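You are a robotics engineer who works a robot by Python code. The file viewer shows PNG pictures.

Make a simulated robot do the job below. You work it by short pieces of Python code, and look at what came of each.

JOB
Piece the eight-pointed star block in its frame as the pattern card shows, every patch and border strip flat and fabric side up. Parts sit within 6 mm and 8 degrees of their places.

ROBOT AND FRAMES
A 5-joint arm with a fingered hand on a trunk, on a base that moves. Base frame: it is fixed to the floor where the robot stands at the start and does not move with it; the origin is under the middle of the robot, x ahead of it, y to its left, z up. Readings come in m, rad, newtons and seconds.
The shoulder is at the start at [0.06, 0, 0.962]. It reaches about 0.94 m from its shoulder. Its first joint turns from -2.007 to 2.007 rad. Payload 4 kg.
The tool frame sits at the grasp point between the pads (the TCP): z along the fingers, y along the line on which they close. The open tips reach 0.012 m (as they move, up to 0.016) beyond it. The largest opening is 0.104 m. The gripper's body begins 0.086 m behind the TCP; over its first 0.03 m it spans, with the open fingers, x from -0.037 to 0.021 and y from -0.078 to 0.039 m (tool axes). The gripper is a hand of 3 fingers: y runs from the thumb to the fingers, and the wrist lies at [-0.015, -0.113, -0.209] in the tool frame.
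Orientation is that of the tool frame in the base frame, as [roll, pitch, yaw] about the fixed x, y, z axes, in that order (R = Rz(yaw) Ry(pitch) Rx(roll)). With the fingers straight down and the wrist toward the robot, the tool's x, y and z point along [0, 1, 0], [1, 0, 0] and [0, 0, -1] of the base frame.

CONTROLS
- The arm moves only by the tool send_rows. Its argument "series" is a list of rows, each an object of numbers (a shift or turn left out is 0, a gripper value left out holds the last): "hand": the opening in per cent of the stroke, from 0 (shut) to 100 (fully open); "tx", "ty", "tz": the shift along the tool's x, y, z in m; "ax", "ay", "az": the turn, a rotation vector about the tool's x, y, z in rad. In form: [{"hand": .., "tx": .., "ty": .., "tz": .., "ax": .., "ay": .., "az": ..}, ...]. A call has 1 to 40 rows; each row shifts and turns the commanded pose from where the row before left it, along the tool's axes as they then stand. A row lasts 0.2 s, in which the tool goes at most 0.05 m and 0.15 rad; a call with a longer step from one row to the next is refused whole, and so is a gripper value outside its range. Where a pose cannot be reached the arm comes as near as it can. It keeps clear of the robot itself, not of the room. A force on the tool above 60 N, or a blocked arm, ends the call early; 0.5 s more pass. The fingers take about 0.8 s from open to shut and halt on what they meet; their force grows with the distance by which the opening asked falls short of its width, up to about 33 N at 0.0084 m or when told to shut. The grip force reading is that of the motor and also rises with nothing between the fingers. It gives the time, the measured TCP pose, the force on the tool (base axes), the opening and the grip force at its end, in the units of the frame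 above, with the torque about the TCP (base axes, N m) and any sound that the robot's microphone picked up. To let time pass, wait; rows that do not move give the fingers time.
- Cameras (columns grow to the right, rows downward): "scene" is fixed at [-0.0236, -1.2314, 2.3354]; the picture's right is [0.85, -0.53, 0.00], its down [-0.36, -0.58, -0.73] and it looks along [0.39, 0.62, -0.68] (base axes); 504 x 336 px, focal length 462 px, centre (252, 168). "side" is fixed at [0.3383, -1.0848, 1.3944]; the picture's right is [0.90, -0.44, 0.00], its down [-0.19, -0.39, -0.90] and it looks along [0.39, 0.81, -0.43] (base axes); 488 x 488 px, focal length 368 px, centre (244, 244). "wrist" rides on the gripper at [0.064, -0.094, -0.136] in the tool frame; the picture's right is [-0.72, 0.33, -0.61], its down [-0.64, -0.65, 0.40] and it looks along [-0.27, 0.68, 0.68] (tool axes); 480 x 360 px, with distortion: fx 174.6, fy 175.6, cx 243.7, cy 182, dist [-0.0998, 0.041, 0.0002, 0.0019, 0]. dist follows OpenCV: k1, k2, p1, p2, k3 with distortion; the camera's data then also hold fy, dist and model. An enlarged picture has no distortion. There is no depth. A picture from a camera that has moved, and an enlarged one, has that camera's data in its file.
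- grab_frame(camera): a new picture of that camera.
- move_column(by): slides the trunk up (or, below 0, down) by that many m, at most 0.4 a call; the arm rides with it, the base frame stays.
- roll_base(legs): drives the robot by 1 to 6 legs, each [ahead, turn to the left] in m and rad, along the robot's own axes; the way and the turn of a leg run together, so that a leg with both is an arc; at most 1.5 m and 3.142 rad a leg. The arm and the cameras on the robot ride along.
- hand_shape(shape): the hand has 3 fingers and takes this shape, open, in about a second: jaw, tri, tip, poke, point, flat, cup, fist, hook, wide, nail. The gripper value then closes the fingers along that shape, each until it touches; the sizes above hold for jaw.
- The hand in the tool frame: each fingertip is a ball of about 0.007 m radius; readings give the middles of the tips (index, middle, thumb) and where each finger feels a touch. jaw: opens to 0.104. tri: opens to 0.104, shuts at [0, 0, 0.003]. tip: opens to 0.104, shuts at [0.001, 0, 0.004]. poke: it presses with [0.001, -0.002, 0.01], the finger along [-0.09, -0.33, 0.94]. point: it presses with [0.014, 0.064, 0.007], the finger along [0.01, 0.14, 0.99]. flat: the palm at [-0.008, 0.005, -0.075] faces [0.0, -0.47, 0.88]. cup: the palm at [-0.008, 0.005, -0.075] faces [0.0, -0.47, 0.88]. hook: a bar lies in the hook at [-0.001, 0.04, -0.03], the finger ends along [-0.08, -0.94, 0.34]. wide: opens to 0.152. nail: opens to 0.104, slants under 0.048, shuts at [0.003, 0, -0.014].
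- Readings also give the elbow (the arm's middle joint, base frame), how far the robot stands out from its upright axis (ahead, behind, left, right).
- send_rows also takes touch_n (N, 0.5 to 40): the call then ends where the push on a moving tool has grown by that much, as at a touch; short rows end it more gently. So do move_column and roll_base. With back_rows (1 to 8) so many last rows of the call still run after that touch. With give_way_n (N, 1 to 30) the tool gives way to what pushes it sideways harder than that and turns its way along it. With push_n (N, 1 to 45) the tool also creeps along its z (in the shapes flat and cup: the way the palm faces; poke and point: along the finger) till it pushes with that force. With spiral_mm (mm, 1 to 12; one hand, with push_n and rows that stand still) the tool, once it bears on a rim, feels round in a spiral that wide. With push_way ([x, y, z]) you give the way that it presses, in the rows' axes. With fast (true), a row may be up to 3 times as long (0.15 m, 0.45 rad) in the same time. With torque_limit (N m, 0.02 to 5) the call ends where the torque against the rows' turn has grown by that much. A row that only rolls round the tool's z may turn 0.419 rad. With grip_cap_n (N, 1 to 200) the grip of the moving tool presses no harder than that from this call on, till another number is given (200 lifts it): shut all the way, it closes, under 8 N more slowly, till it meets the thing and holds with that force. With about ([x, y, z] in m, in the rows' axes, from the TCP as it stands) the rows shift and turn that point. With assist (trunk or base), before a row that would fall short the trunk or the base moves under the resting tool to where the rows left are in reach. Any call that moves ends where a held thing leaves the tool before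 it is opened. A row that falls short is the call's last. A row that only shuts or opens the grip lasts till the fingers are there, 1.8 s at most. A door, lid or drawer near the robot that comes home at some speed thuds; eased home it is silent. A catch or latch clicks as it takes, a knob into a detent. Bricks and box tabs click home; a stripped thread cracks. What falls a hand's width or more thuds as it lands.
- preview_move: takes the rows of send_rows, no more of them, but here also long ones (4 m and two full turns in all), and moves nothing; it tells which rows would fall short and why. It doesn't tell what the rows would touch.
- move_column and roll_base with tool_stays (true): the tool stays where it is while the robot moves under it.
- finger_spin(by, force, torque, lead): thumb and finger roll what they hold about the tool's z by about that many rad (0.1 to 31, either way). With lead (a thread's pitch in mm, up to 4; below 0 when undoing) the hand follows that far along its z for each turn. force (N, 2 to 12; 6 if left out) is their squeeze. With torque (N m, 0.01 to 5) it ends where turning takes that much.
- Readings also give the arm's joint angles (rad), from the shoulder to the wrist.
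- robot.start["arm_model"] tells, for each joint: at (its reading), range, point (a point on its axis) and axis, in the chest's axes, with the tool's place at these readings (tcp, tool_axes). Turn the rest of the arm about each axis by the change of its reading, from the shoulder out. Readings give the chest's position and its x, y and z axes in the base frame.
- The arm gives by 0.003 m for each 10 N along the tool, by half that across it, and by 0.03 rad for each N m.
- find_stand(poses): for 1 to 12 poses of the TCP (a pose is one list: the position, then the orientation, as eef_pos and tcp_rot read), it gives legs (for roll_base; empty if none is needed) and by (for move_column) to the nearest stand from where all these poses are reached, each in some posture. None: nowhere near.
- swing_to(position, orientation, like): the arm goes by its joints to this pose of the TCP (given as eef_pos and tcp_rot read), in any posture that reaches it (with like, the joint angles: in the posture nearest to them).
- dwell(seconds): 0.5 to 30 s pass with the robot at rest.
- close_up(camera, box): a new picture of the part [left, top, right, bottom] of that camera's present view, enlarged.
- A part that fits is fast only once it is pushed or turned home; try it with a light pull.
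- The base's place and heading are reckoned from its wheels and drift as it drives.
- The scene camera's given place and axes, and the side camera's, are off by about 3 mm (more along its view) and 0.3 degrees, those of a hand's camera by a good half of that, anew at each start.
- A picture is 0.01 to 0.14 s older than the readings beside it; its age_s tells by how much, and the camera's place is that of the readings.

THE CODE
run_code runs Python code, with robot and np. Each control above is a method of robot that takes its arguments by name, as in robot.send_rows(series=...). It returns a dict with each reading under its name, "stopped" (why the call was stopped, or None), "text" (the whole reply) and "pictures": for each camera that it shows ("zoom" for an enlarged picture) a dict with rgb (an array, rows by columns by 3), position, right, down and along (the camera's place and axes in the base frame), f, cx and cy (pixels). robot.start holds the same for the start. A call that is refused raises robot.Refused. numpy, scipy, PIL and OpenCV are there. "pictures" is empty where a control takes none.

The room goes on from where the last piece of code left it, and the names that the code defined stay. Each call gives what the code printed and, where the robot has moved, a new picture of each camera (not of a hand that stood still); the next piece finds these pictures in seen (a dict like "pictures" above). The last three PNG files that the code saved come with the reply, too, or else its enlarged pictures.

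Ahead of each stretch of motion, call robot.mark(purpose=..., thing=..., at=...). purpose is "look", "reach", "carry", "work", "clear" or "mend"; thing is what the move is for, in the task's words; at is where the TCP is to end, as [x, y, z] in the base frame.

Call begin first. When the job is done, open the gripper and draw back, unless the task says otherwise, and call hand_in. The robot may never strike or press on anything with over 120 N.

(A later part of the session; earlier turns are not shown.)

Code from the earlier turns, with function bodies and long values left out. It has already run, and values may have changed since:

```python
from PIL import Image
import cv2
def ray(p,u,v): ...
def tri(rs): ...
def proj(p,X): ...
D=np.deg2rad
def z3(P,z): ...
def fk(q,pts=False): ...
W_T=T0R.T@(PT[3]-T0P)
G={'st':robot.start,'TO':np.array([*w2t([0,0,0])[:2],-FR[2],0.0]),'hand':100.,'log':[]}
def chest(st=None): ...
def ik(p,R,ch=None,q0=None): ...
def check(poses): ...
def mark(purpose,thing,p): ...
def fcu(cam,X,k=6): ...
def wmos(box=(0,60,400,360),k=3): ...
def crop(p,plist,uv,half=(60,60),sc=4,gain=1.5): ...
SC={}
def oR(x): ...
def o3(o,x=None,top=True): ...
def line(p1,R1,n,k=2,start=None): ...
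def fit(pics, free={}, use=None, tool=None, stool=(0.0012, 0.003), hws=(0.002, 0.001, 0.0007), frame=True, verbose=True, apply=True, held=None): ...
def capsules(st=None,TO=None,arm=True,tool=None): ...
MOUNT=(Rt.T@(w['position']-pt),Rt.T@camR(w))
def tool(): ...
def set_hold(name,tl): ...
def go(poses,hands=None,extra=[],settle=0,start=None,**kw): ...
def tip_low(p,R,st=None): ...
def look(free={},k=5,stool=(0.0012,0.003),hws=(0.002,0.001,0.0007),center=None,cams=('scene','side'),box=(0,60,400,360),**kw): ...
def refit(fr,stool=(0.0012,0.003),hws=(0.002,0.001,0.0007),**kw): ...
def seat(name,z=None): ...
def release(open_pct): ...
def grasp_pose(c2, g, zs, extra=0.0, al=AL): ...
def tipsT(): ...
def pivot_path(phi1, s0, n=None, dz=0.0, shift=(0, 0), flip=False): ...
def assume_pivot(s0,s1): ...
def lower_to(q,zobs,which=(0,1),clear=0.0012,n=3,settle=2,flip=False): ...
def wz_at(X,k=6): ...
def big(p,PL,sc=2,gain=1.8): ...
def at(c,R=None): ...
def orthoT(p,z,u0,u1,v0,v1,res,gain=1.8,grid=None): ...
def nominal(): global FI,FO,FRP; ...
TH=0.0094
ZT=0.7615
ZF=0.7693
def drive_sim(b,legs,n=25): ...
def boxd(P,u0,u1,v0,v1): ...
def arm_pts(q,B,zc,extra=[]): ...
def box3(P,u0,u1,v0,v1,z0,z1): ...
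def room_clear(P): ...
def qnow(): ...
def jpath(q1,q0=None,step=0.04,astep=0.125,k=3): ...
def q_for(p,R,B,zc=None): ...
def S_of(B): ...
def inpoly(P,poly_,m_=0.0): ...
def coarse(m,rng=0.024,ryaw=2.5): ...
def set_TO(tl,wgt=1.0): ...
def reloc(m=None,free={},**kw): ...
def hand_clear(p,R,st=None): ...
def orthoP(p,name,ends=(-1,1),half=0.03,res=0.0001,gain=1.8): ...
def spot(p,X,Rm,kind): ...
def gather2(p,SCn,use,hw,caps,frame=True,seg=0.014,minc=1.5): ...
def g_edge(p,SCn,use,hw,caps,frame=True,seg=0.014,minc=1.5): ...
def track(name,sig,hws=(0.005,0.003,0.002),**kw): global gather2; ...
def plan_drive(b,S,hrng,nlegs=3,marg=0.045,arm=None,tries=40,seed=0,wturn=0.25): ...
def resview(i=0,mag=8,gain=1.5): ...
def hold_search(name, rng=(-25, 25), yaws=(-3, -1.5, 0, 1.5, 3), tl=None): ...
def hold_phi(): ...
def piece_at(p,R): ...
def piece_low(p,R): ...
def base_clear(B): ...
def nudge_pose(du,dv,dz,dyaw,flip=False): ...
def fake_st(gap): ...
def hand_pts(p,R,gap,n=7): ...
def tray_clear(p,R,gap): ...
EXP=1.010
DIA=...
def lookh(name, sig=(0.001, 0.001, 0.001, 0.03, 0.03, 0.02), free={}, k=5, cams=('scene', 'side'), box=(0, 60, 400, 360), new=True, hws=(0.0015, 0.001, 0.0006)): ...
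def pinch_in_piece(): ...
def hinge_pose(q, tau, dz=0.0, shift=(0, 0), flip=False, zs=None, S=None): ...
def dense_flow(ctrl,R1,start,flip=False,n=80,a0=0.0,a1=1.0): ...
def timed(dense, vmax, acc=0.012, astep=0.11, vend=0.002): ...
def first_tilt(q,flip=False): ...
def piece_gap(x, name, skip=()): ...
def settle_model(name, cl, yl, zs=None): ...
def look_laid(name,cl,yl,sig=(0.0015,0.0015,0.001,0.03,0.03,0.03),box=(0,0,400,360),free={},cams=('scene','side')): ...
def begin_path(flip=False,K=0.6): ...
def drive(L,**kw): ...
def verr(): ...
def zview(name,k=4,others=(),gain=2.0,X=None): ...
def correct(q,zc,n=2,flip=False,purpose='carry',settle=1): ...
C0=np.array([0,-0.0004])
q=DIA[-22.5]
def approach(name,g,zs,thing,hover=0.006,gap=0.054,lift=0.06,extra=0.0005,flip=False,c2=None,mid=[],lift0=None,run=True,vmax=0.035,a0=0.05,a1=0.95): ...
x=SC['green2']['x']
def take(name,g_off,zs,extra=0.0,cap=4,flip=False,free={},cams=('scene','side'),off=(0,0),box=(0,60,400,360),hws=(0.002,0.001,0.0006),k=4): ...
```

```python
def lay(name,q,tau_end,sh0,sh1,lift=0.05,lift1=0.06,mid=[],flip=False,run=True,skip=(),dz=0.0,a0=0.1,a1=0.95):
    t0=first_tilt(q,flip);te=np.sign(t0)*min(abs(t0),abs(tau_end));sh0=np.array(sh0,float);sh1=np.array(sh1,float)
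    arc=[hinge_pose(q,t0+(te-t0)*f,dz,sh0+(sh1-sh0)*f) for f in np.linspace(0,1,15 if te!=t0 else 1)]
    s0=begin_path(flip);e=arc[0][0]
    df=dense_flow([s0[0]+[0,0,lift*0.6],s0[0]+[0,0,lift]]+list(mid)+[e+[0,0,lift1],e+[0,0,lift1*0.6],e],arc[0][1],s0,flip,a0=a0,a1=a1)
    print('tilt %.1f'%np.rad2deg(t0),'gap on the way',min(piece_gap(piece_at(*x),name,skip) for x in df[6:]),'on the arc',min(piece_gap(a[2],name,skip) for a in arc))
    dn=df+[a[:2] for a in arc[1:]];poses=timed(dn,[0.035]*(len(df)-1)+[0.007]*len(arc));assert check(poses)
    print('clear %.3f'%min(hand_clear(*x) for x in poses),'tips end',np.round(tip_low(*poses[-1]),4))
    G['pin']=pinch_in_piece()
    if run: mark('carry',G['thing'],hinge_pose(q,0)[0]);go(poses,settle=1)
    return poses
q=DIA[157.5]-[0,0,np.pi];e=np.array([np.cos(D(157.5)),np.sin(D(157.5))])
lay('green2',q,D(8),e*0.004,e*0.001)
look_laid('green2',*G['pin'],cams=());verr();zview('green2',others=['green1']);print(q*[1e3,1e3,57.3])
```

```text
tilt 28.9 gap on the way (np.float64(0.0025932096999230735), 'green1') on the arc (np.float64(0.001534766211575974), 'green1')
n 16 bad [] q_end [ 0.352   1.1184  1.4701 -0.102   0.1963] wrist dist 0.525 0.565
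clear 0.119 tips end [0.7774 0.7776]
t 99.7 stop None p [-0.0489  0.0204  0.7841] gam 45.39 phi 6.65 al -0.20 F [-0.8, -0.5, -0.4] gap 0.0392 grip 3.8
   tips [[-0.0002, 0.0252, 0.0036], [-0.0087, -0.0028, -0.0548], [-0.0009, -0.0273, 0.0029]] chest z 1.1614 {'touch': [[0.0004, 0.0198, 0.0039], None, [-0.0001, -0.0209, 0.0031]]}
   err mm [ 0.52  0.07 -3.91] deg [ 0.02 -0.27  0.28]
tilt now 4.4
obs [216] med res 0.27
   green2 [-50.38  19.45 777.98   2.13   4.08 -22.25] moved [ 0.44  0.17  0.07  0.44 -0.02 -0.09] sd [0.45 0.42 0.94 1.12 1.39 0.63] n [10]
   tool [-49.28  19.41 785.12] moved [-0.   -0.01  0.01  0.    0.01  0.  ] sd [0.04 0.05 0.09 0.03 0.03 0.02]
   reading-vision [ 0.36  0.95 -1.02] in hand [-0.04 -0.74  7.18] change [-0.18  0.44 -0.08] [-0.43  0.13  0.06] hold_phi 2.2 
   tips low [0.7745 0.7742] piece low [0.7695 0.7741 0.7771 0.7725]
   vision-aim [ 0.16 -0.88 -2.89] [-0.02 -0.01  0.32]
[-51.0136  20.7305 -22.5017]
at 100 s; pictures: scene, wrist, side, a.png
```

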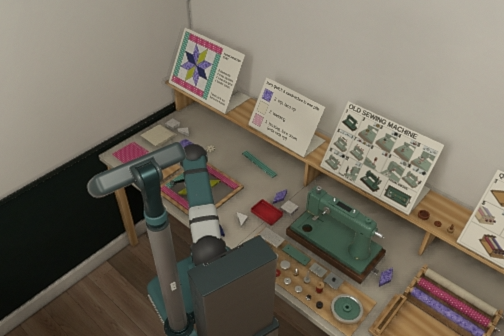

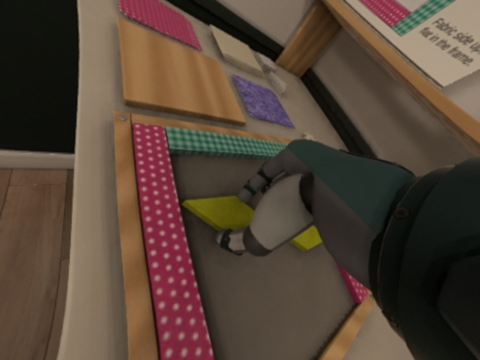

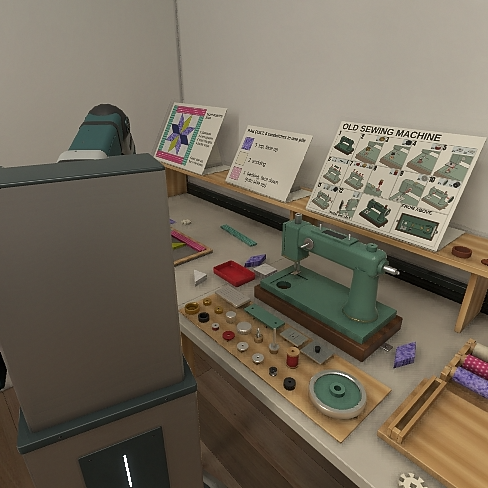

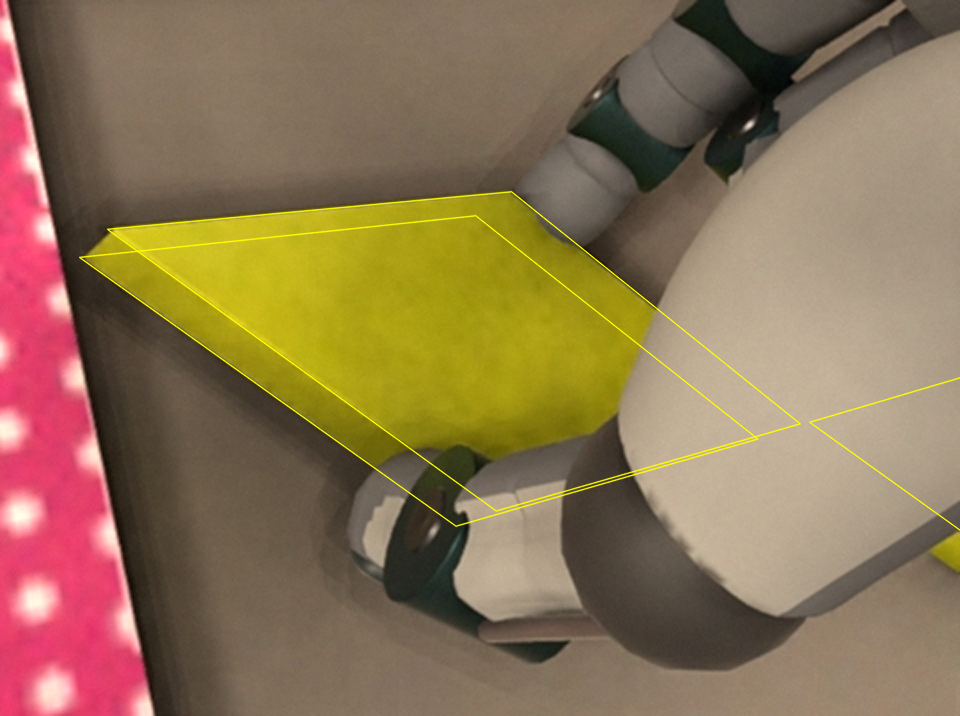

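```python
def finish(name,q,tau=0.0,dz=0.0004,flip=False,n=2,cams=(),others=(),sig=(0.001,0.001,0.0005,0.015,0.015,0.02)):
    p1,R1,xe=hinge_pose(q,tau,dz);s0=begin_path(flip);mark('carry',G['thing'],p1);print('move',np.round((p1-s0[0])*1e3,2),'tips',np.round(tip_low(p1,R1),4))
    pin=pinch_in_piece();go(line(p1,R1,n,start=s0),settle=1)
    look_laid(name,*pin,cams=cams,sig=sig);verr();zview(name,others=others);print('   target',np.round(q*[1e3,1e3,57.3],2))
finish('green2',q,others=['green1'])
```

```text
move [-0.74  1.12 -4.73] tips [0.7709 0.7707]
t 100.4 stop None p [-0.0505  0.02    0.7805] gam 45.39 phi 6.65 al -0.20 F [0.8, -0.1, 0.4] gap 0.0392 grip 3.8
   tips [[-0.0002, 0.0252, 0.0036], [-0.0087, -0.0028, -0.0548], [-0.0009, -0.0273, 0.0029]] chest z 1.1614 {'touch': [[0.0005, 0.0194, 0.0045], None, [0.0016, -0.0211, 0.0026]]}
   err mm [-0.4  -0.89 -1.04] deg [ 0.01 -0.28  0.23]
tilt now 0.0
obs [213] med res 0.27
   green2 [-51.59  18.96 773.96   0.18  -0.24 -21.65] moved [-0.1  -0.23 -0.04  0.18 -0.24  0.55] sd [0.32 0.26 0.49 0.78 0.8  0.48] n [9]
   tool [-50.56  19.35 780.65] moved [ 0.   -0.    0.    0.01  0.01  0.  ] sd [0.05 0.05 0.09 0.03 0.03 0.02]
   reading-vision [ 0.08  0.65 -0.15] in hand [-0.34 -1.    6.7 ] change [-0.1  -0.23  0.03] [-0.19 -0.16 -0.57] hold_phi 7.0 
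   tips low [0.7701 0.7697] piece low [0.7695 0.7693 0.769  0.7692]
   vision-aim [-0.48 -1.53 -0.9 ] [ 0.03 -0.05  0.31]
   target [-51.01  20.73 -22.5 ]
at 100 s; pictures: scene, wrist, side, a.png
```

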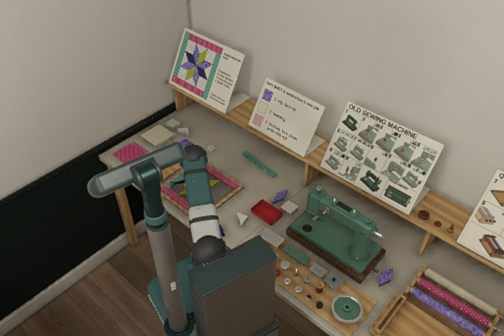

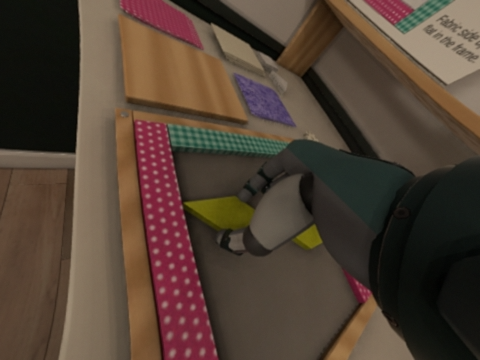

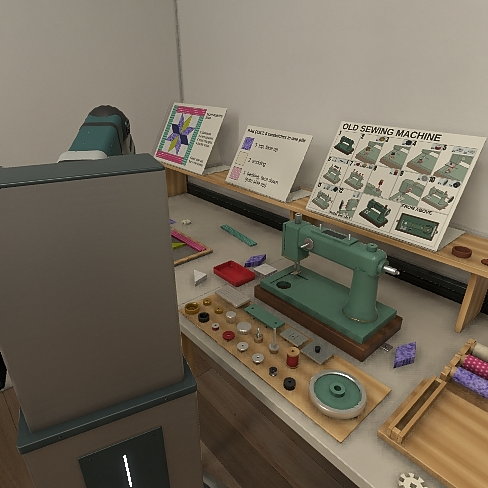

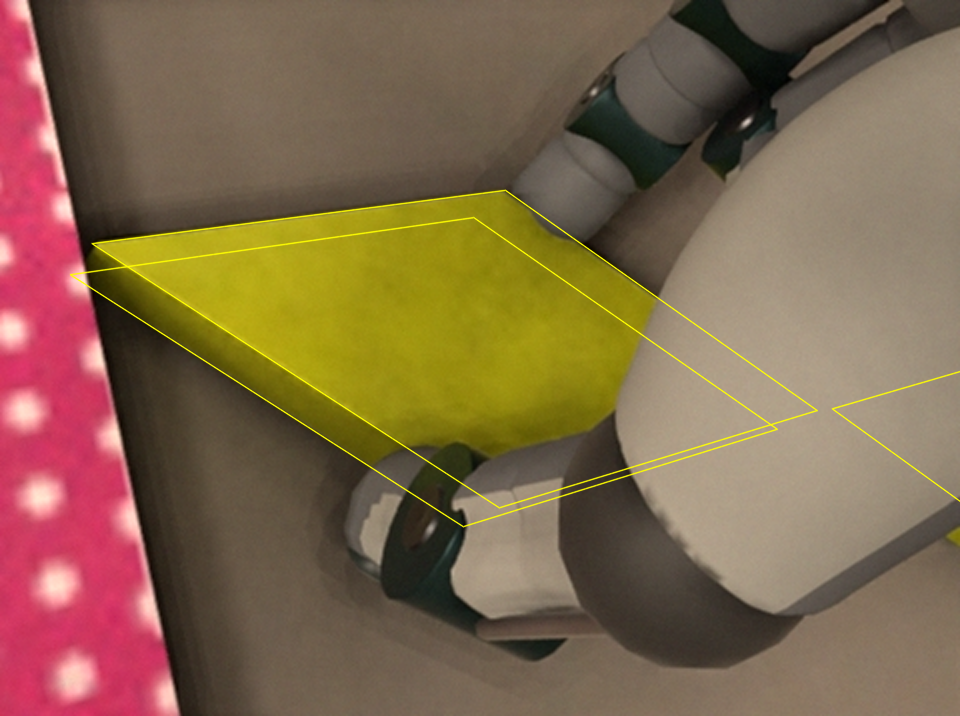

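```python
np.set_printoptions(linewidth=200,suppress=True,precision=4)
for s in G['log'][-14:]:
    q_=np.array(s['joint angles']);p,R=fk(q_);cp=np.array(s['chest position']);cR=np.array(s['chest axes']).T
    print(round(s['t'],1),q_,np.round((cp+cR@p-s['eef_pos'])*1e3,2),np.round(cp,4),s['robot x, y, heading'])
print(G['st']['text'])
```

```text
Traceback (most recent call last):
  File "code89", line 3, in <module>
    q_=np.array(s['joint angles']);p,R=fk(q_);cp=np.array(s['chest position']);cR=np.array(s['chest axes']).T
                                       ~~^^^^
  File "code15", line 15, in fk
    for a,p,dq in zip(AX,PT,np.array(q)-AT):
                            ~~~~~~~~~~~^~~
ValueError: operands could not be broadcast together with shapes (7,) (5,)
at 100 s; pictures: none, as the robot has not moved
```

```python
for s in G['log'][-14:]:
    print(round(s['t'],1),np.array(s['joint angles']),np.round(s['chest position'],4),np.round(s['eef_pos'],4))
print(G['st']['text'])
```

```text
78.2 [ 0.778  1.065  0.     1.627  0.    -0.312 -0.648] [ 0.334  -0.4797  1.1608] [0.7812 0.0345 0.794 ]
80.1 [ 0.782  1.089  0.     1.611  0.    -0.321 -0.651] [ 0.3338 -0.4799  1.1607] [0.7825 0.034  0.7846]
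80.9 [ 0.78   1.065  0.     1.623  0.    -0.307 -0.651] [ 0.3338 -0.4798  1.1607] [0.7832 0.035  0.7951]
84.1 [0.496 1.19  0.    1.293 0.    0.01  0.017] [ 0.3327 -0.48    1.1612] [0.638  0.1986 0.7883]
85.0 [0.499 1.194 0.    1.285 0.    0.012 0.016] [ 0.3323 -0.4801  1.1612] [0.639  0.1994 0.7874]
86.7 [0.496 1.206 0.    1.288 0.    0.002 0.026] [ 0.3328 -0.48    1.1612] [0.6366 0.1982 0.779 ]
88.8 [0.494 1.204 0.    1.285 0.    0.005 0.035] [ 0.3333 -0.4794  1.1614] [0.637  0.1995 0.7809]
89.5 [0.497 1.201 0.    1.286 0.    0.007 0.012] [ 0.3333 -0.4794  1.1614] [0.6378 0.1981 0.7816]
90.2 [0.496 1.206 0.    1.278 0.    0.012 0.003] [ 0.3333 -0.4794  1.1614] [0.6393 0.2001 0.7812]
91.5 [0.497 1.206 0.    1.278 0.    0.012 0.007] [ 0.3333 -0.4793  1.1614] [0.6394 0.2001 0.7809]
94.1 [ 0.782  1.105  0.     1.58   0.    -0.286 -0.614] [ 0.3334 -0.4793  1.1615] [0.7847 0.0377 0.7809]
96.1 [ 0.78   1.124  0.     1.569  0.    -0.297 -0.614] [ 0.3333 -0.4794  1.1614] [0.7828 0.0373 0.7711]
99.7 [ 0.353  1.127  0.     1.464  0.    -0.108  0.19 ] [ 0.3333 -0.4792  1.1614] [0.5305 0.2088 0.7842]
100.4 [ 0.351  1.138  0.     1.461  0.    -0.115  0.19 ] [ 0.3332 -0.4793  1.1614] [0.5291 0.208  0.7806]
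t: 100.4
eef_pos: [0.5291, 0.208, 0.7806]
tcp_rot: [3.138, -0.116, 2.653]
force: [0.8, -0.1, 0.4]
wrist_torque: [0.0, -0.04, -0.02]
finger_gap: 0.0392
gripper_force: 3.8
shape: tip
fingertips: [[-0.0002, 0.0252, 0.0036], [-0.0087, -0.0028, -0.0548], [-0.0009, -0.0273, 0.0029]]
touch: [[0.0005, 0.0194, 0.0045], -, [0.0016, -0.0211, 0.0026]]
joint angles: [0.351, 1.138, 0.0, 1.461, 0.0, -0.115, 0.19]
elbow: [0.4378, -0.113, 1.2691]
joints allow a turn about the tool's z of: [0.0, 0.0]
trunk travel left (down, up): [-0.675, 0.315]
robot x, y, heading: [0.3306, -0.4835, 1.583]
stands out: [0.732, 0.286, 0.326, 0.326]
chest position: [0.3332, -0.4793, 1.1614]
chest axes: [[-0.0145, 0.9999, -0.0001], [-0.9999, -0.0145, 0.0], [-0.0001, 0.0001, 1.0]]
at 100 s; pictures: none, as the robot has not moved
```

```python
G['aim']=None
finish('green2',q,dz=0.0005,others=['green1'],sig=(0.0007,0.0007,0.0004,0.01,0.01,0.015))
```

```text
move [0.62 1.74 0.53] tips [0.7706 0.7703]
t 101.3 stop None p [-0.0493  0.0225  0.782 ] gam 44.86 phi 6.93 al -0.37 F [0.8, -0.7, 0.2] gap 0.0392 grip 4.0
   tips [[-0.0002, 0.0252, 0.0036], [-0.0087, -0.0028, -0.0548], [-0.0009, -0.0273, 0.0029]] chest z 1.1614 {'touch': [[0.0004, 0.0207, 0.004], None, [0.0003, -0.0207, 0.0029]]}
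   err mm [0.61 1.38 0.82] deg [ 0.05 -0.48  0.24]
tilt now 0.3
obs [215] med res 0.28
   green2 [-51.5   21.79 775.1    0.22   0.32 -22.65] moved [ 0.03  0.05  0.    0.11  0.05 -0.49] sd [0.28 0.23 0.39 0.53 0.55 0.4 ] n [10]
   tool [-50.47  22.08 781.78] moved [-0.   -0.01  0.    0.01  0.02 -0.  ] sd [0.04 0.05 0.08 0.03 0.03 0.02]
   reading-vision [1.14 0.39 0.22] in hand [-0.33 -0.95  6.69] change [0.01 0.07 0.  ] [-0.15  0.06  0.47] hold_phi 6.9 
   tips low [0.7712 0.7708] piece low [0.7701 0.7705 0.7707 0.7703]
   vision-aim [-0.52  0.99  0.6 ] [ 0.11 -0.05  0.34]
   target [-51.01  20.73 -22.5 ]
at 101 s; pictures: scene, wrist, side, a.png
```

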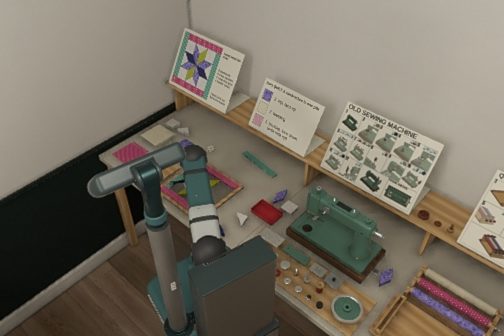

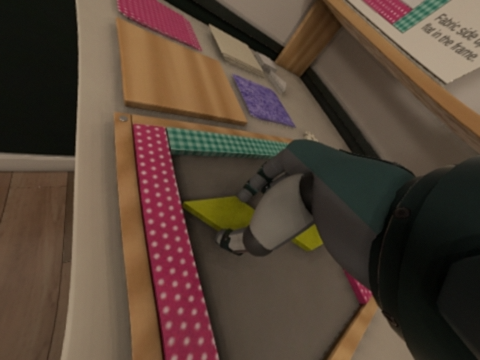

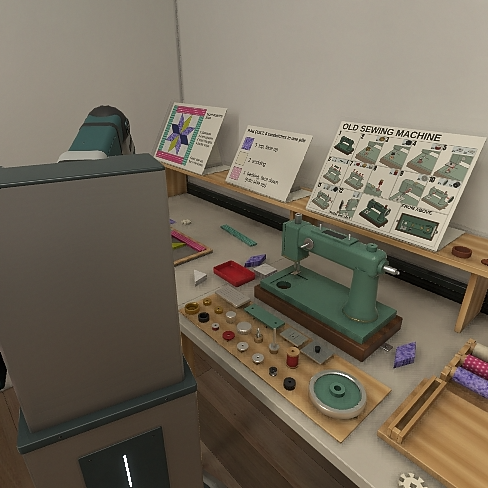

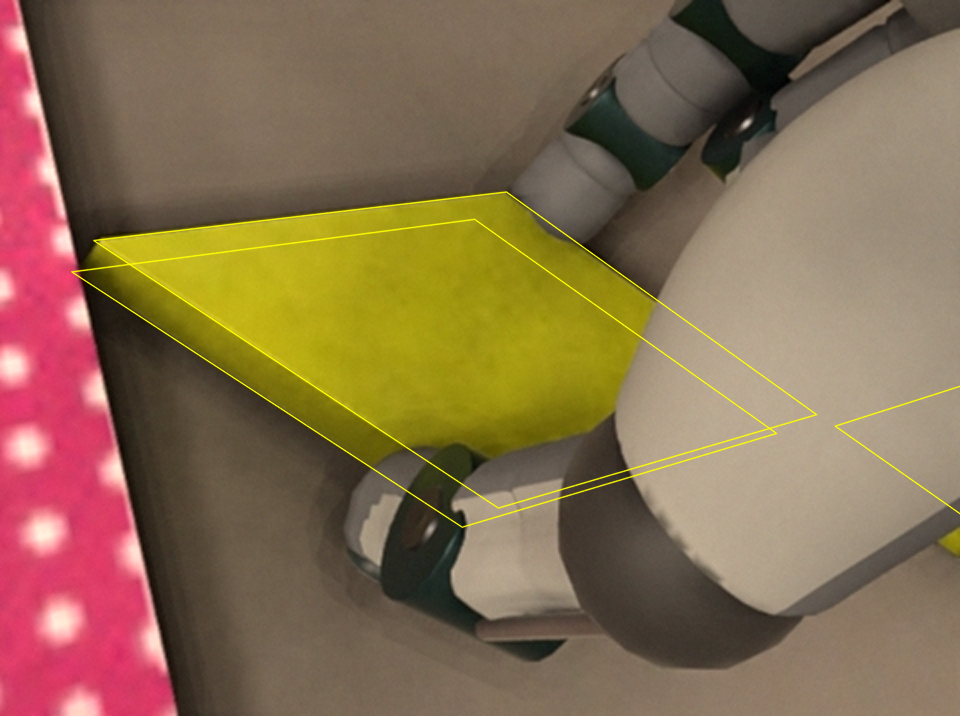

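```python
release(50)
look({'green2':[0.001,0.001,0,0,0,0.02],'green1':[0.0004,0.0004,0,0,0,0.005]},cams=(),box=(0,0,400,360),tool=tool())
X=np.array([0.14,-0.82,0.9]);t=[fcu('scene',X,3),fcu('side',X,3)]
def boxlines(u0,u1,v0,v1,z0,z1):
    P=np.array([[u0,v0],[u1,v0],[u1,v1],[u0,v1]]);return [z3(P,z0),z3(P,z1)]
x=SC['purB1']['x'];p,R,ph=grasp_pose(x[:2],x[5]-D(67.5),ZT+TH,0)
PL=[o3(SC['purB1']),np.array([p,p+R@[0,0,-0.086],p+R@W_T,p+R@[0,0,-0.086]]),np.array([p+R@[0.064,-0.094,-0.136],p+R@[0,-0.065,-0.14]])]
Image.fromarray(big(t[0],PL,sc=2,gain=1.4)).save('a.png');Image.fromarray(big(t[1],PL,sc=2,gain=1.4)).save('b.png');MP=t
print(p+R@[0.064,-0.094,-0.136],p+R@W_T)
```

```text
t 102.4 stop None p [-0.0495  0.0225  0.7819] gam 44.86 phi 6.93 al -0.37 F [0.3, 0.0, 0.4] gap 0.0514 grip 0.1
   tips [[-0.0001, 0.032, 0.0042], [-0.008, -0.004, -0.0481], [-0.0001, -0.0339, 0.0023]] chest z 1.1614 {}
obs [210] med res 0.28
   green2 [-51.65  21.7  774.     0.     0.   -22.26] moved [-0.14 -0.09  0.    0.    0.    0.39] sd [0.22 0.17 0.   0.   0.   0.3 ] n [11]
   green1 [ 51.03 -21.44 774.     0.     0.   -22.19] moved [-0.06 -0.08  0.    0.    0.    0.  ] sd [0.35 0.19 0.   0.   0.   0.29] n [2]
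   tool [-50.67  22.14 781.66] moved [-0.2   0.06 -0.12  0.01  0.03 -0.  ] sd [0.05 0.05 0.1  0.04 0.04 0.02]
[ 0.1149 -0.8248  0.9325] [ 0.0129 -0.8482  0.965 ]
at 102 s; pictures: scene, wrist, side, a.png, b.png
```

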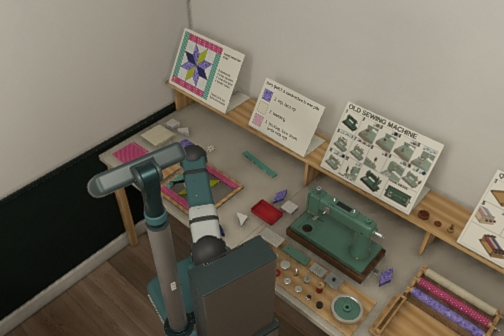

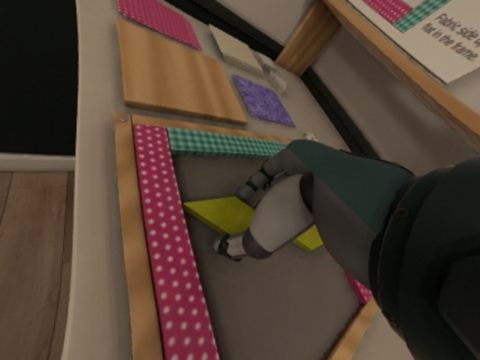

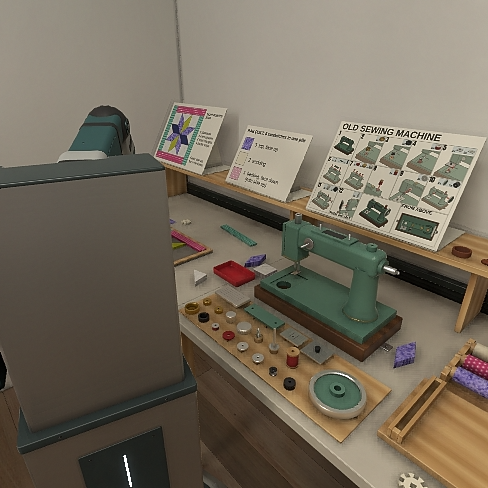

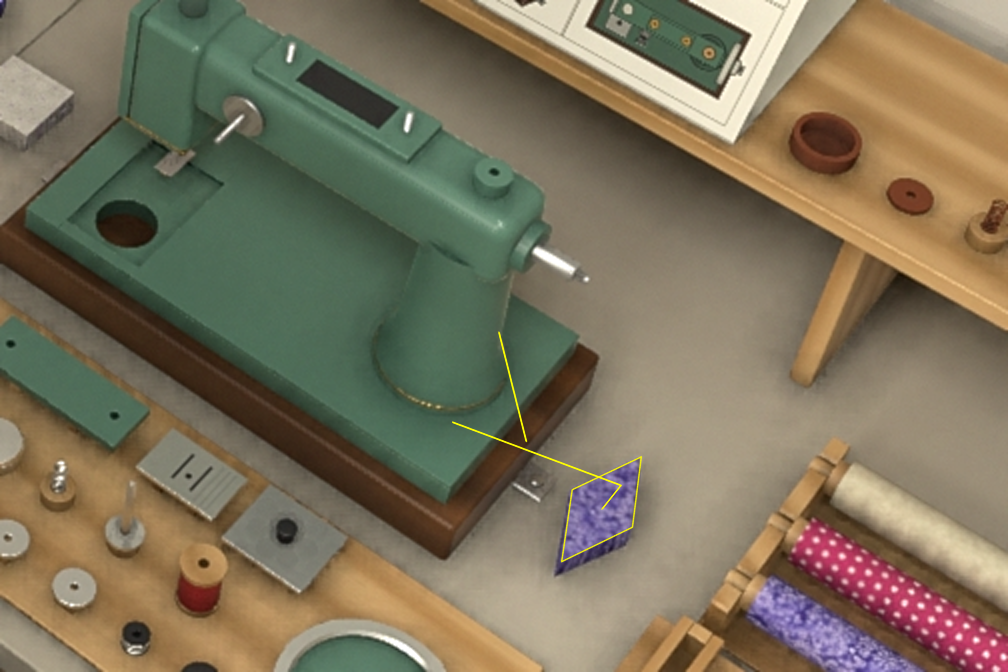

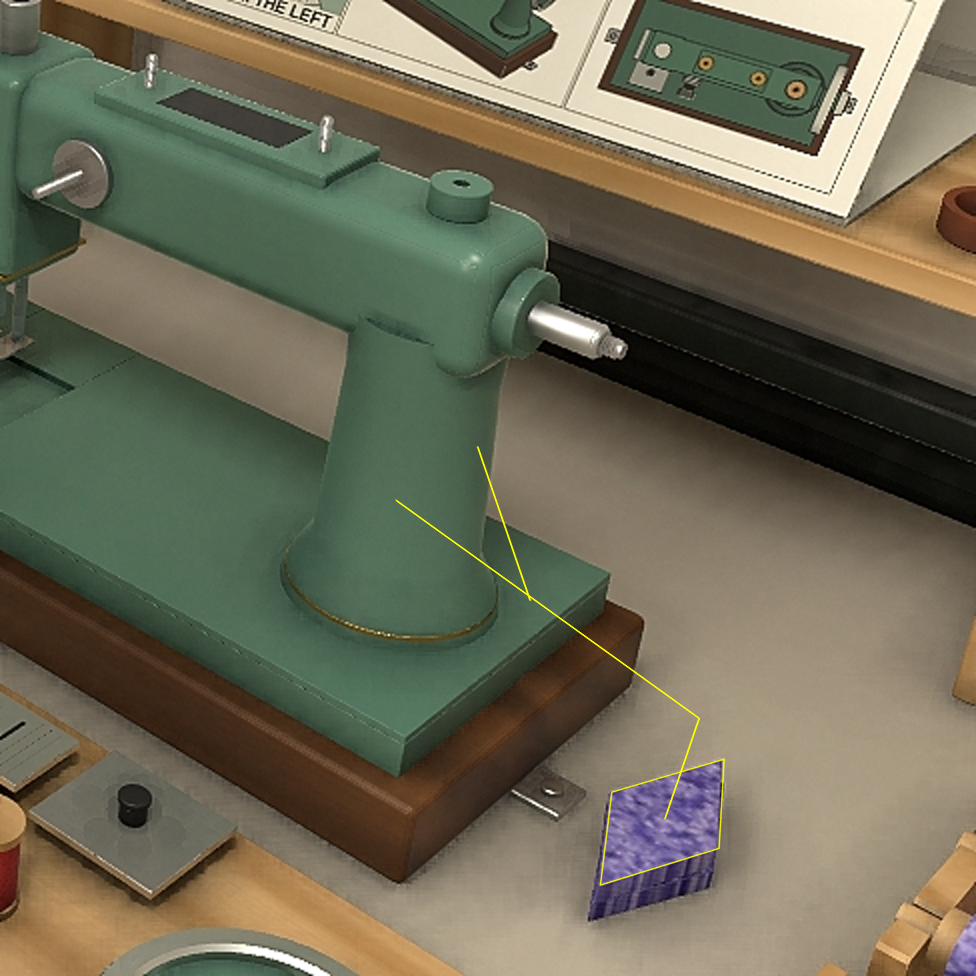

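```python
def tri2(a,b,P=None,sc=2):
    P=P or MP;return tri([ray(P[0],a[0]/sc,a[1]/sc),ray(P[1],b[0]/sc,b[1]/sc)])
for n,a,b in [('shaft tip',(586,279),(624,349)),('shaft root',(535,252),(533,315)),('boss',(494,173),(461,184)),('bed nr',(445,487),(403,737)),('bed fr',(579,335),(609,576)),('wood nr',(448,531),(407,818)),('wood fr',(598,356),(644,618)),('bracket',(535,483),(552,790)),('pin',(409,113),(327,120)),('pin2',(291,45),(152,58)),('plate corner',(406,158),(324,178))]:
    print(n,tri2(a,b))
```

```text
shaft tip (array([ 0.1548, -0.8551,  0.9738]), [0.0005869347159167675, 0.0005869347159166156])
shaft root (array([ 0.1503, -0.8204,  0.9758]), [1.7909174419819975e-05, 1.7909174419920595e-05])
boss (array([ 0.1539, -0.7803,  1.0169]), [4.184403396844505e-05, 4.1844033968130115e-05])
bed nr (array([ 0.0717, -0.8352,  0.8211]), [0.0012434181530756778, 0.0012434181530754356])
bed fr (array([ 0.2388, -0.8353,  0.8181]), [0.00022992762252500482, 0.00022992762252479955])
wood nr (array([ 0.0627, -0.8476,  0.7937]), [0.0006544616389290942, 0.000654461638929147])
wood fr (array([ 0.2468, -0.8502,  0.7999]), [0.0003877625391949558, 0.00038776253919493533])
bracket (array([ 0.1516, -0.8647,  0.7675]), [0.0005620955170996115, 0.0005620955170997745])
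pin (array([ 0.1567, -0.7157,  1.0221]), [0.00024087664646630825, 0.00024087664646633687])
pin2 (array([ 0.1552, -0.6267,  1.0228]), [0.00027703918535316134, 0.00027703918535296955])
plate corner (array([ 0.1365, -0.7296,  1.0068]), [0.0005741470600183746, 0.0005741470600184166])
at 102 s; pictures: none, as the robot has not moved
```

```python
def ring(c,r,z): t=np.linspace(0,2*np.pi,40);return np.c_[c[0]+r*np.cos(t),c[1]+r*np.sin(t),t*0+z]
pc=(0.154,-0.776)
PL=[ring(pc,0.046,0.826),ring(pc,0.036,0.85),ring(pc,0.033,0.90),ring(pc,0.030,0.945)]+boxlines(0.124,0.184,-0.811,-0.60,0.945,1.003)
Image.fromarray(big(MP[0],PL,sc=2,gain=1.4)).save('a.png');Image.fromarray(big(MP[1],PL,sc=2,gain=1.4)).save('b.png')
p=fcu('scene',tool()[0]+tool()[1]@MOUNT[0],6);tl=tool()
def sph(p,X,r): u=proj(p,X)[0];return u,r*p['f']/((X-p['position'])@p['along'])
im=big(p,[],sc=2,gain=1.6);u,r=sph(p,tl[0]+tl[1]@MOUNT[0],0.02);cv2.circle(im,(int(u[0]*2),int(u[1]*2)),int(r*2),(255,255,0),1);Image.fromarray(im).save('c.png');print(MOUNT)
```

```text
(array([ 0.064 , -0.098 , -0.1371]), array([[-0.7191, -0.639 , -0.2731],
       [ 0.3213, -0.6542,  0.6847],
       [-0.6162,  0.4046,  0.6758]]))
at 102 s; pictures: a.png, b.png, c.png
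```

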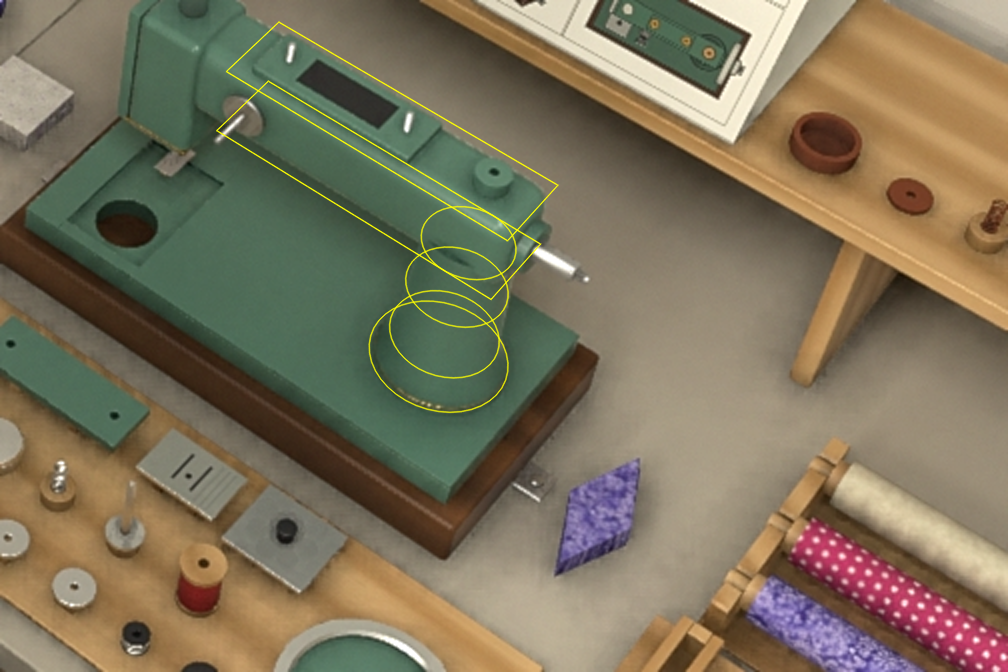

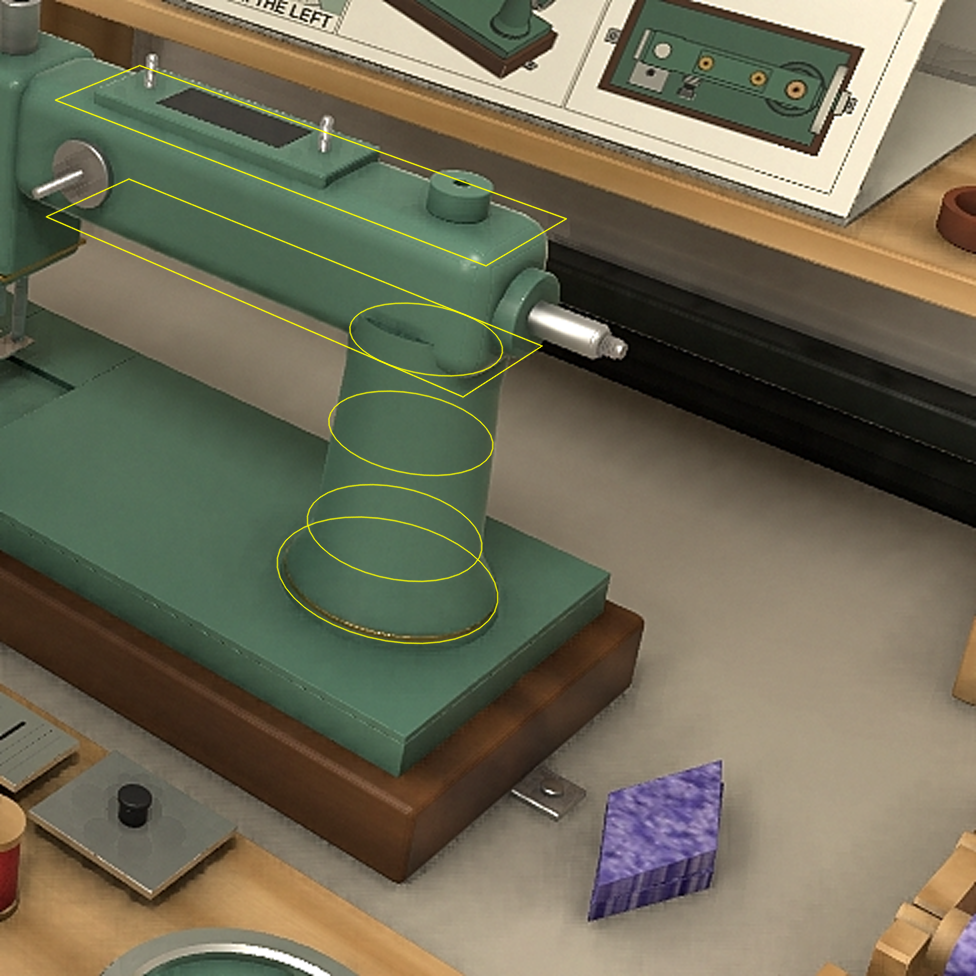

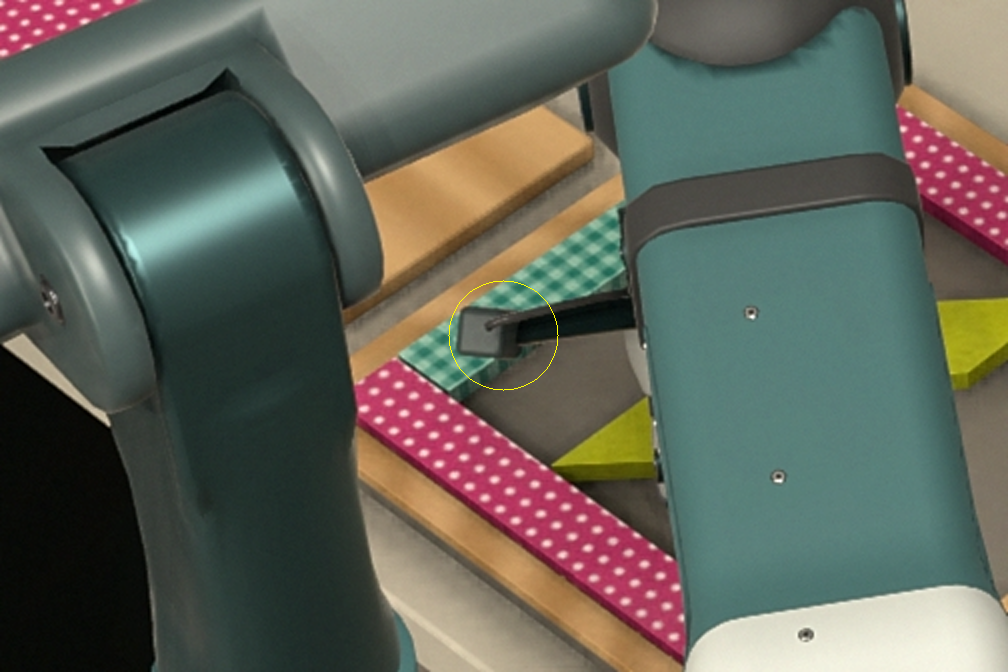

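```python
def mach_clear(P):
    z=P[...,2];r=np.hypot(P[...,0]-0.154,P[...,1]+0.777);rad=np.interp(z,[0.82,0.826,0.85,0.9,0.945],[0.047,0.047,0.037,0.034,0.031])
    pil=np.where((z>0.8)&(z<0.96),r-rad,1)
    sh=np.sqrt((P[...,0]-0.153)**2+(z-0.975)**2+(P[...,1]-np.clip(P[...,1],-0.85,-0.81))**2)-0.008
    return np.minimum.reduce([pil,sh,box3(P,0.137,0.171,-0.821,-0.80,0.958,0.992),box3(P,0.125,0.183,-0.811,-0.6,0.945,1.025),box3(P,0.09,0.19,-0.62,-0.515,0.8,1.06),
        box3(P,0.07,0.24,-0.836,-0.49,0.7,0.822),box3(P,0.06,0.248,-0.851,-0.477,0.7,0.80),box3(P,0.14,0.163,-0.875,-0.85,0.7,0.769)])
def room_clear(P):
    return np.minimum.reduce([0.57-P[...,1],box3(P,0.303,0.6,-2,0.6,0.96,1.3),mach_clear(P),box3(P,-0.16,0.04,-0.9,-0.38,0.7,0.835),box3(P,0.345,0.6,-0.37,-0.345,0.7,1),box3(P,-0.17,0.3,-1.5,-0.99,0.7,0.86)])
CAMC=MOUNT[0]-MOUNT[1][:,2]*0.009
def parts_clear(p,R,gap=0.054):
    C=capsules(st=fake_st(gap),tool=(p,R),arm=False);q=ik(p,R)[0];cp,cR=chest();J=fk(q,True)[2]@cR.T+cp
    f=lambda C:min((room_clear(a+(b-a)*np.linspace(0,1,10)[:,None])-r).min() for a,b,r in C)
    return np.round([f(C[:3]),f(C[3:6]),f(C[6:8]),f([(J[3],J[2],0.055)]),f([(R@CAMC+p,R@CAMC+p,0.015)]),f([(R@CAMC+p,R@[0,-0.065,-0.14]+p,0.011)])],4)
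def hand_clear(p,R,st=None): return parts_clear(p,R,G['st']['finger_gap']).min()
print('thumb index body forearm camera bracket')
for k,zs in(('purB1',ZT+TH),('purB2',ZT)):
  x=SC[k]['x']
  for dg in(0,-2,-4,-6):
    g=x[5]-D(67.5)+D(dg);p,R,ph=grasp_pose(x[:2],g,zs,0)
    print(k,dg,'phi %.1f'%np.rad2deg(ph),np.round(R@CAMC+p,3),parts_clear(p,R),ik(p,R)[0][0],ik(p,R)[3])
```

```text
thumb index body forearm camera bracket
purB1 0 phi 25.2 [ 0.11  -0.816  0.94 ] [0.0016 0.0174 0.0273 0.0631 0.0015 0.0055] 1.9392840969741865 True
purB1 -2 phi 27.4 [ 0.108 -0.817  0.94 ] [0.0014 0.0168 0.0235 0.0665 0.004  0.008 ] 1.9406041949184818 True
purB1 -4 phi 29.7 [ 0.105 -0.817  0.939] [0.0013 0.0162 0.0194 0.0661 0.0069 0.0109] 1.9418356632414262 True
purB1 -6 phi 32.2 [ 0.101 -0.818  0.938] [0.0012 0.0158 0.0149 0.0608 0.0104 0.0144] 1.942971930016175 True
purB2 0 phi 27.4 [ 0.106 -0.817  0.93 ] [-0.0061  0.0162  0.014   0.0615  0.0096  0.0136] 1.9427121689481675 True
purB2 -2 phi 29.7 [ 0.103 -0.818  0.93 ] [-0.0065  0.0157  0.0099  0.0568  0.0123  0.0163] 1.9439463045204526 True
purB2 -4 phi 32.2 [ 0.1   -0.818  0.929] [-0.0069  0.0153  0.0054  0.0514  0.0156  0.0196] 1.9450851519770862 True
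purB2 -6 phi 34.9 [ 0.096 -0.818  0.928] [-0.0072  0.0151  0.0005  0.0453  0.0195  0.0235] 1.946120707947462 True
at 102 s; pictures: none, as the robot has not moved
```

```python
X=np.array([0.15,-0.89,0.77]);t=[fcu('scene',X,6),fcu('side',X,6)]
ims=[orthoT(p,ZT+0.002,0.09,0.22,-0.95,-0.83,0.0002,gain=1.5,grid=0.01) for p in t]
Image.fromarray(np.hstack(ims)).save('a.png')
fit(t,free={'purB1':[0.002,0.002,0,0,0,0.03],'purB2':[0.002,0.002,0,0,0,0.03]})
Image.fromarray(np.hstack([crop(p,[o3(SC['purB1']),o3(SC['purB2'],top=False)],proj(p,X)[0],half=(90,90),sc=4,gain=1.6) for p in G['cams']])).save('b.png')
```

```text
obs [23, 23] med res 0.40
   purB1 [ 154.   -910.17  775.6     0.      0.      1.12] moved [-0.28  0.14  0.    0.    0.    0.  ] sd [0.26 0.14 0.   0.   0.   0.27] n [16, 15]
   purB2 [ 152.8  -911.07  766.2     0.      0.     -0.95] moved [ 0.24 -0.23  0.    0.    0.    0.04] sd [0.78 0.17 0.   0.   0.   0.53] n [7, 8]
at 102 s; pictures: a.png, b.png
```

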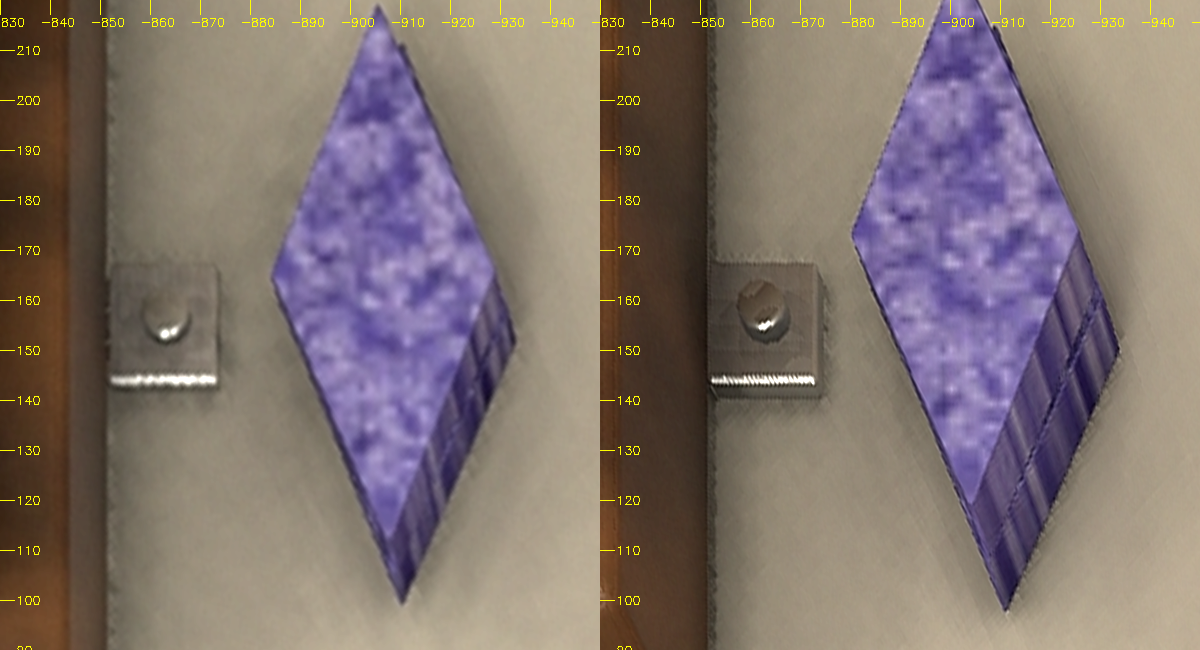

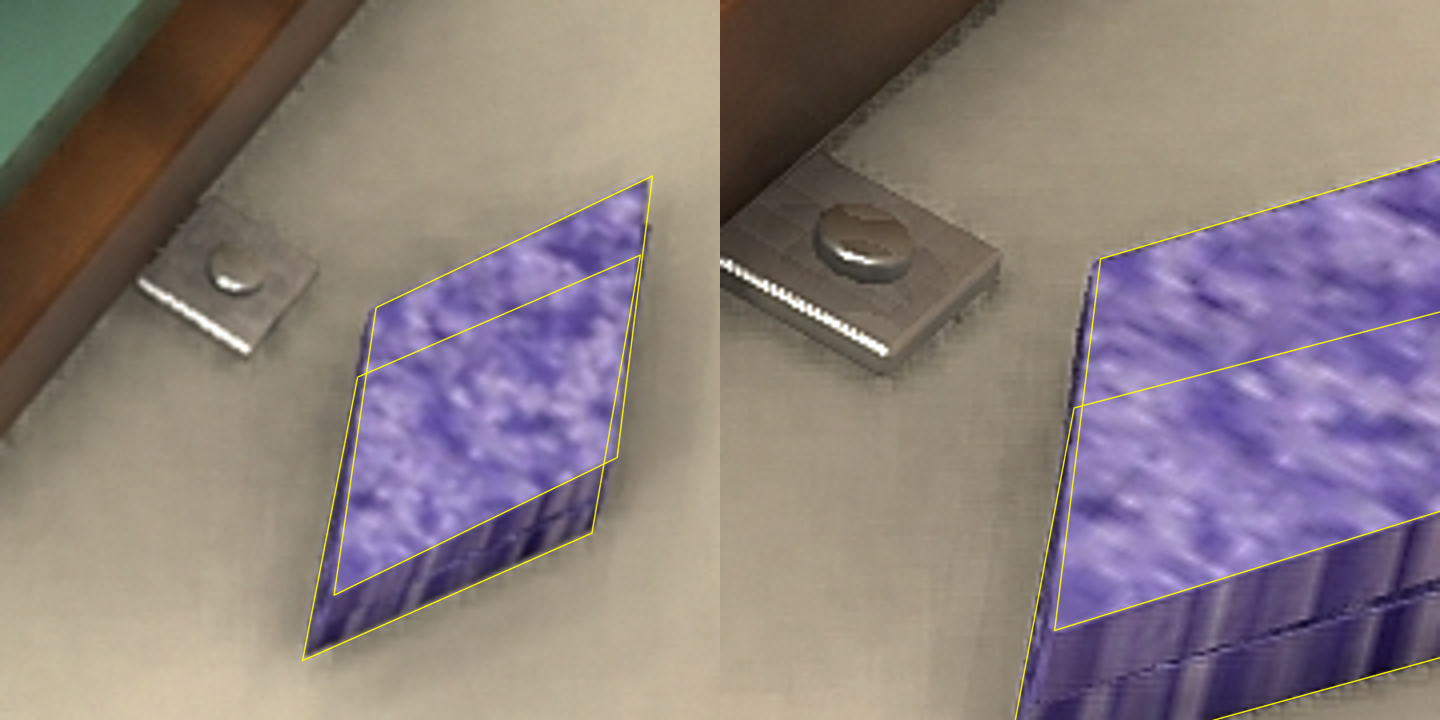

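```python
def mach_clear(P):
    z=P[...,2];r=np.hypot(P[...,0]-0.154,P[...,1]+0.777);rad=np.interp(z,[0.82,0.826,0.85,0.9,0.945],[0.047,0.047,0.037,0.034,0.031])
    pil=np.where((z>0.8)&(z<0.96),r-rad,1)
    sh=np.sqrt((P[...,0]-0.153)**2+(z-0.975)**2+(P[...,1]-np.clip(P[...,1],-0.85,-0.81))**2)-0.008
    return np.minimum.reduce([pil,sh,box3(P,0.137,0.171,-0.821,-0.80,0.958,0.992),box3(P,0.125,0.183,-0.811,-0.6,0.945,1.025),box3(P,0.085,0.19,-0.64,-0.515,0.8,1.06),
        box3(P,0.07,0.24,-0.836,-0.49,0.7,0.822),box3(P,0.06,0.248,-0.851,-0.477,0.7,0.80),box3(P,0.142,0.166,-0.874,-0.85,0.7,0.765),box3(P,0.149,0.159,-0.869,-0.858,0.7,0.768)])
# heights of the things on the parts board near the path
X=np.array([-0.02,-0.82,0.79]);BP=[fcu('scene',X,4),fcu('side',X,4)]
Image.fromarray(big(BP[0],[],sc=2,gain=1.3)).save('a.png');Image.fromarray(big(BP[1],[],sc=2,gain=1.3)).save('b.png')
```

```text
at 102 s; pictures: a.png, b.png
```

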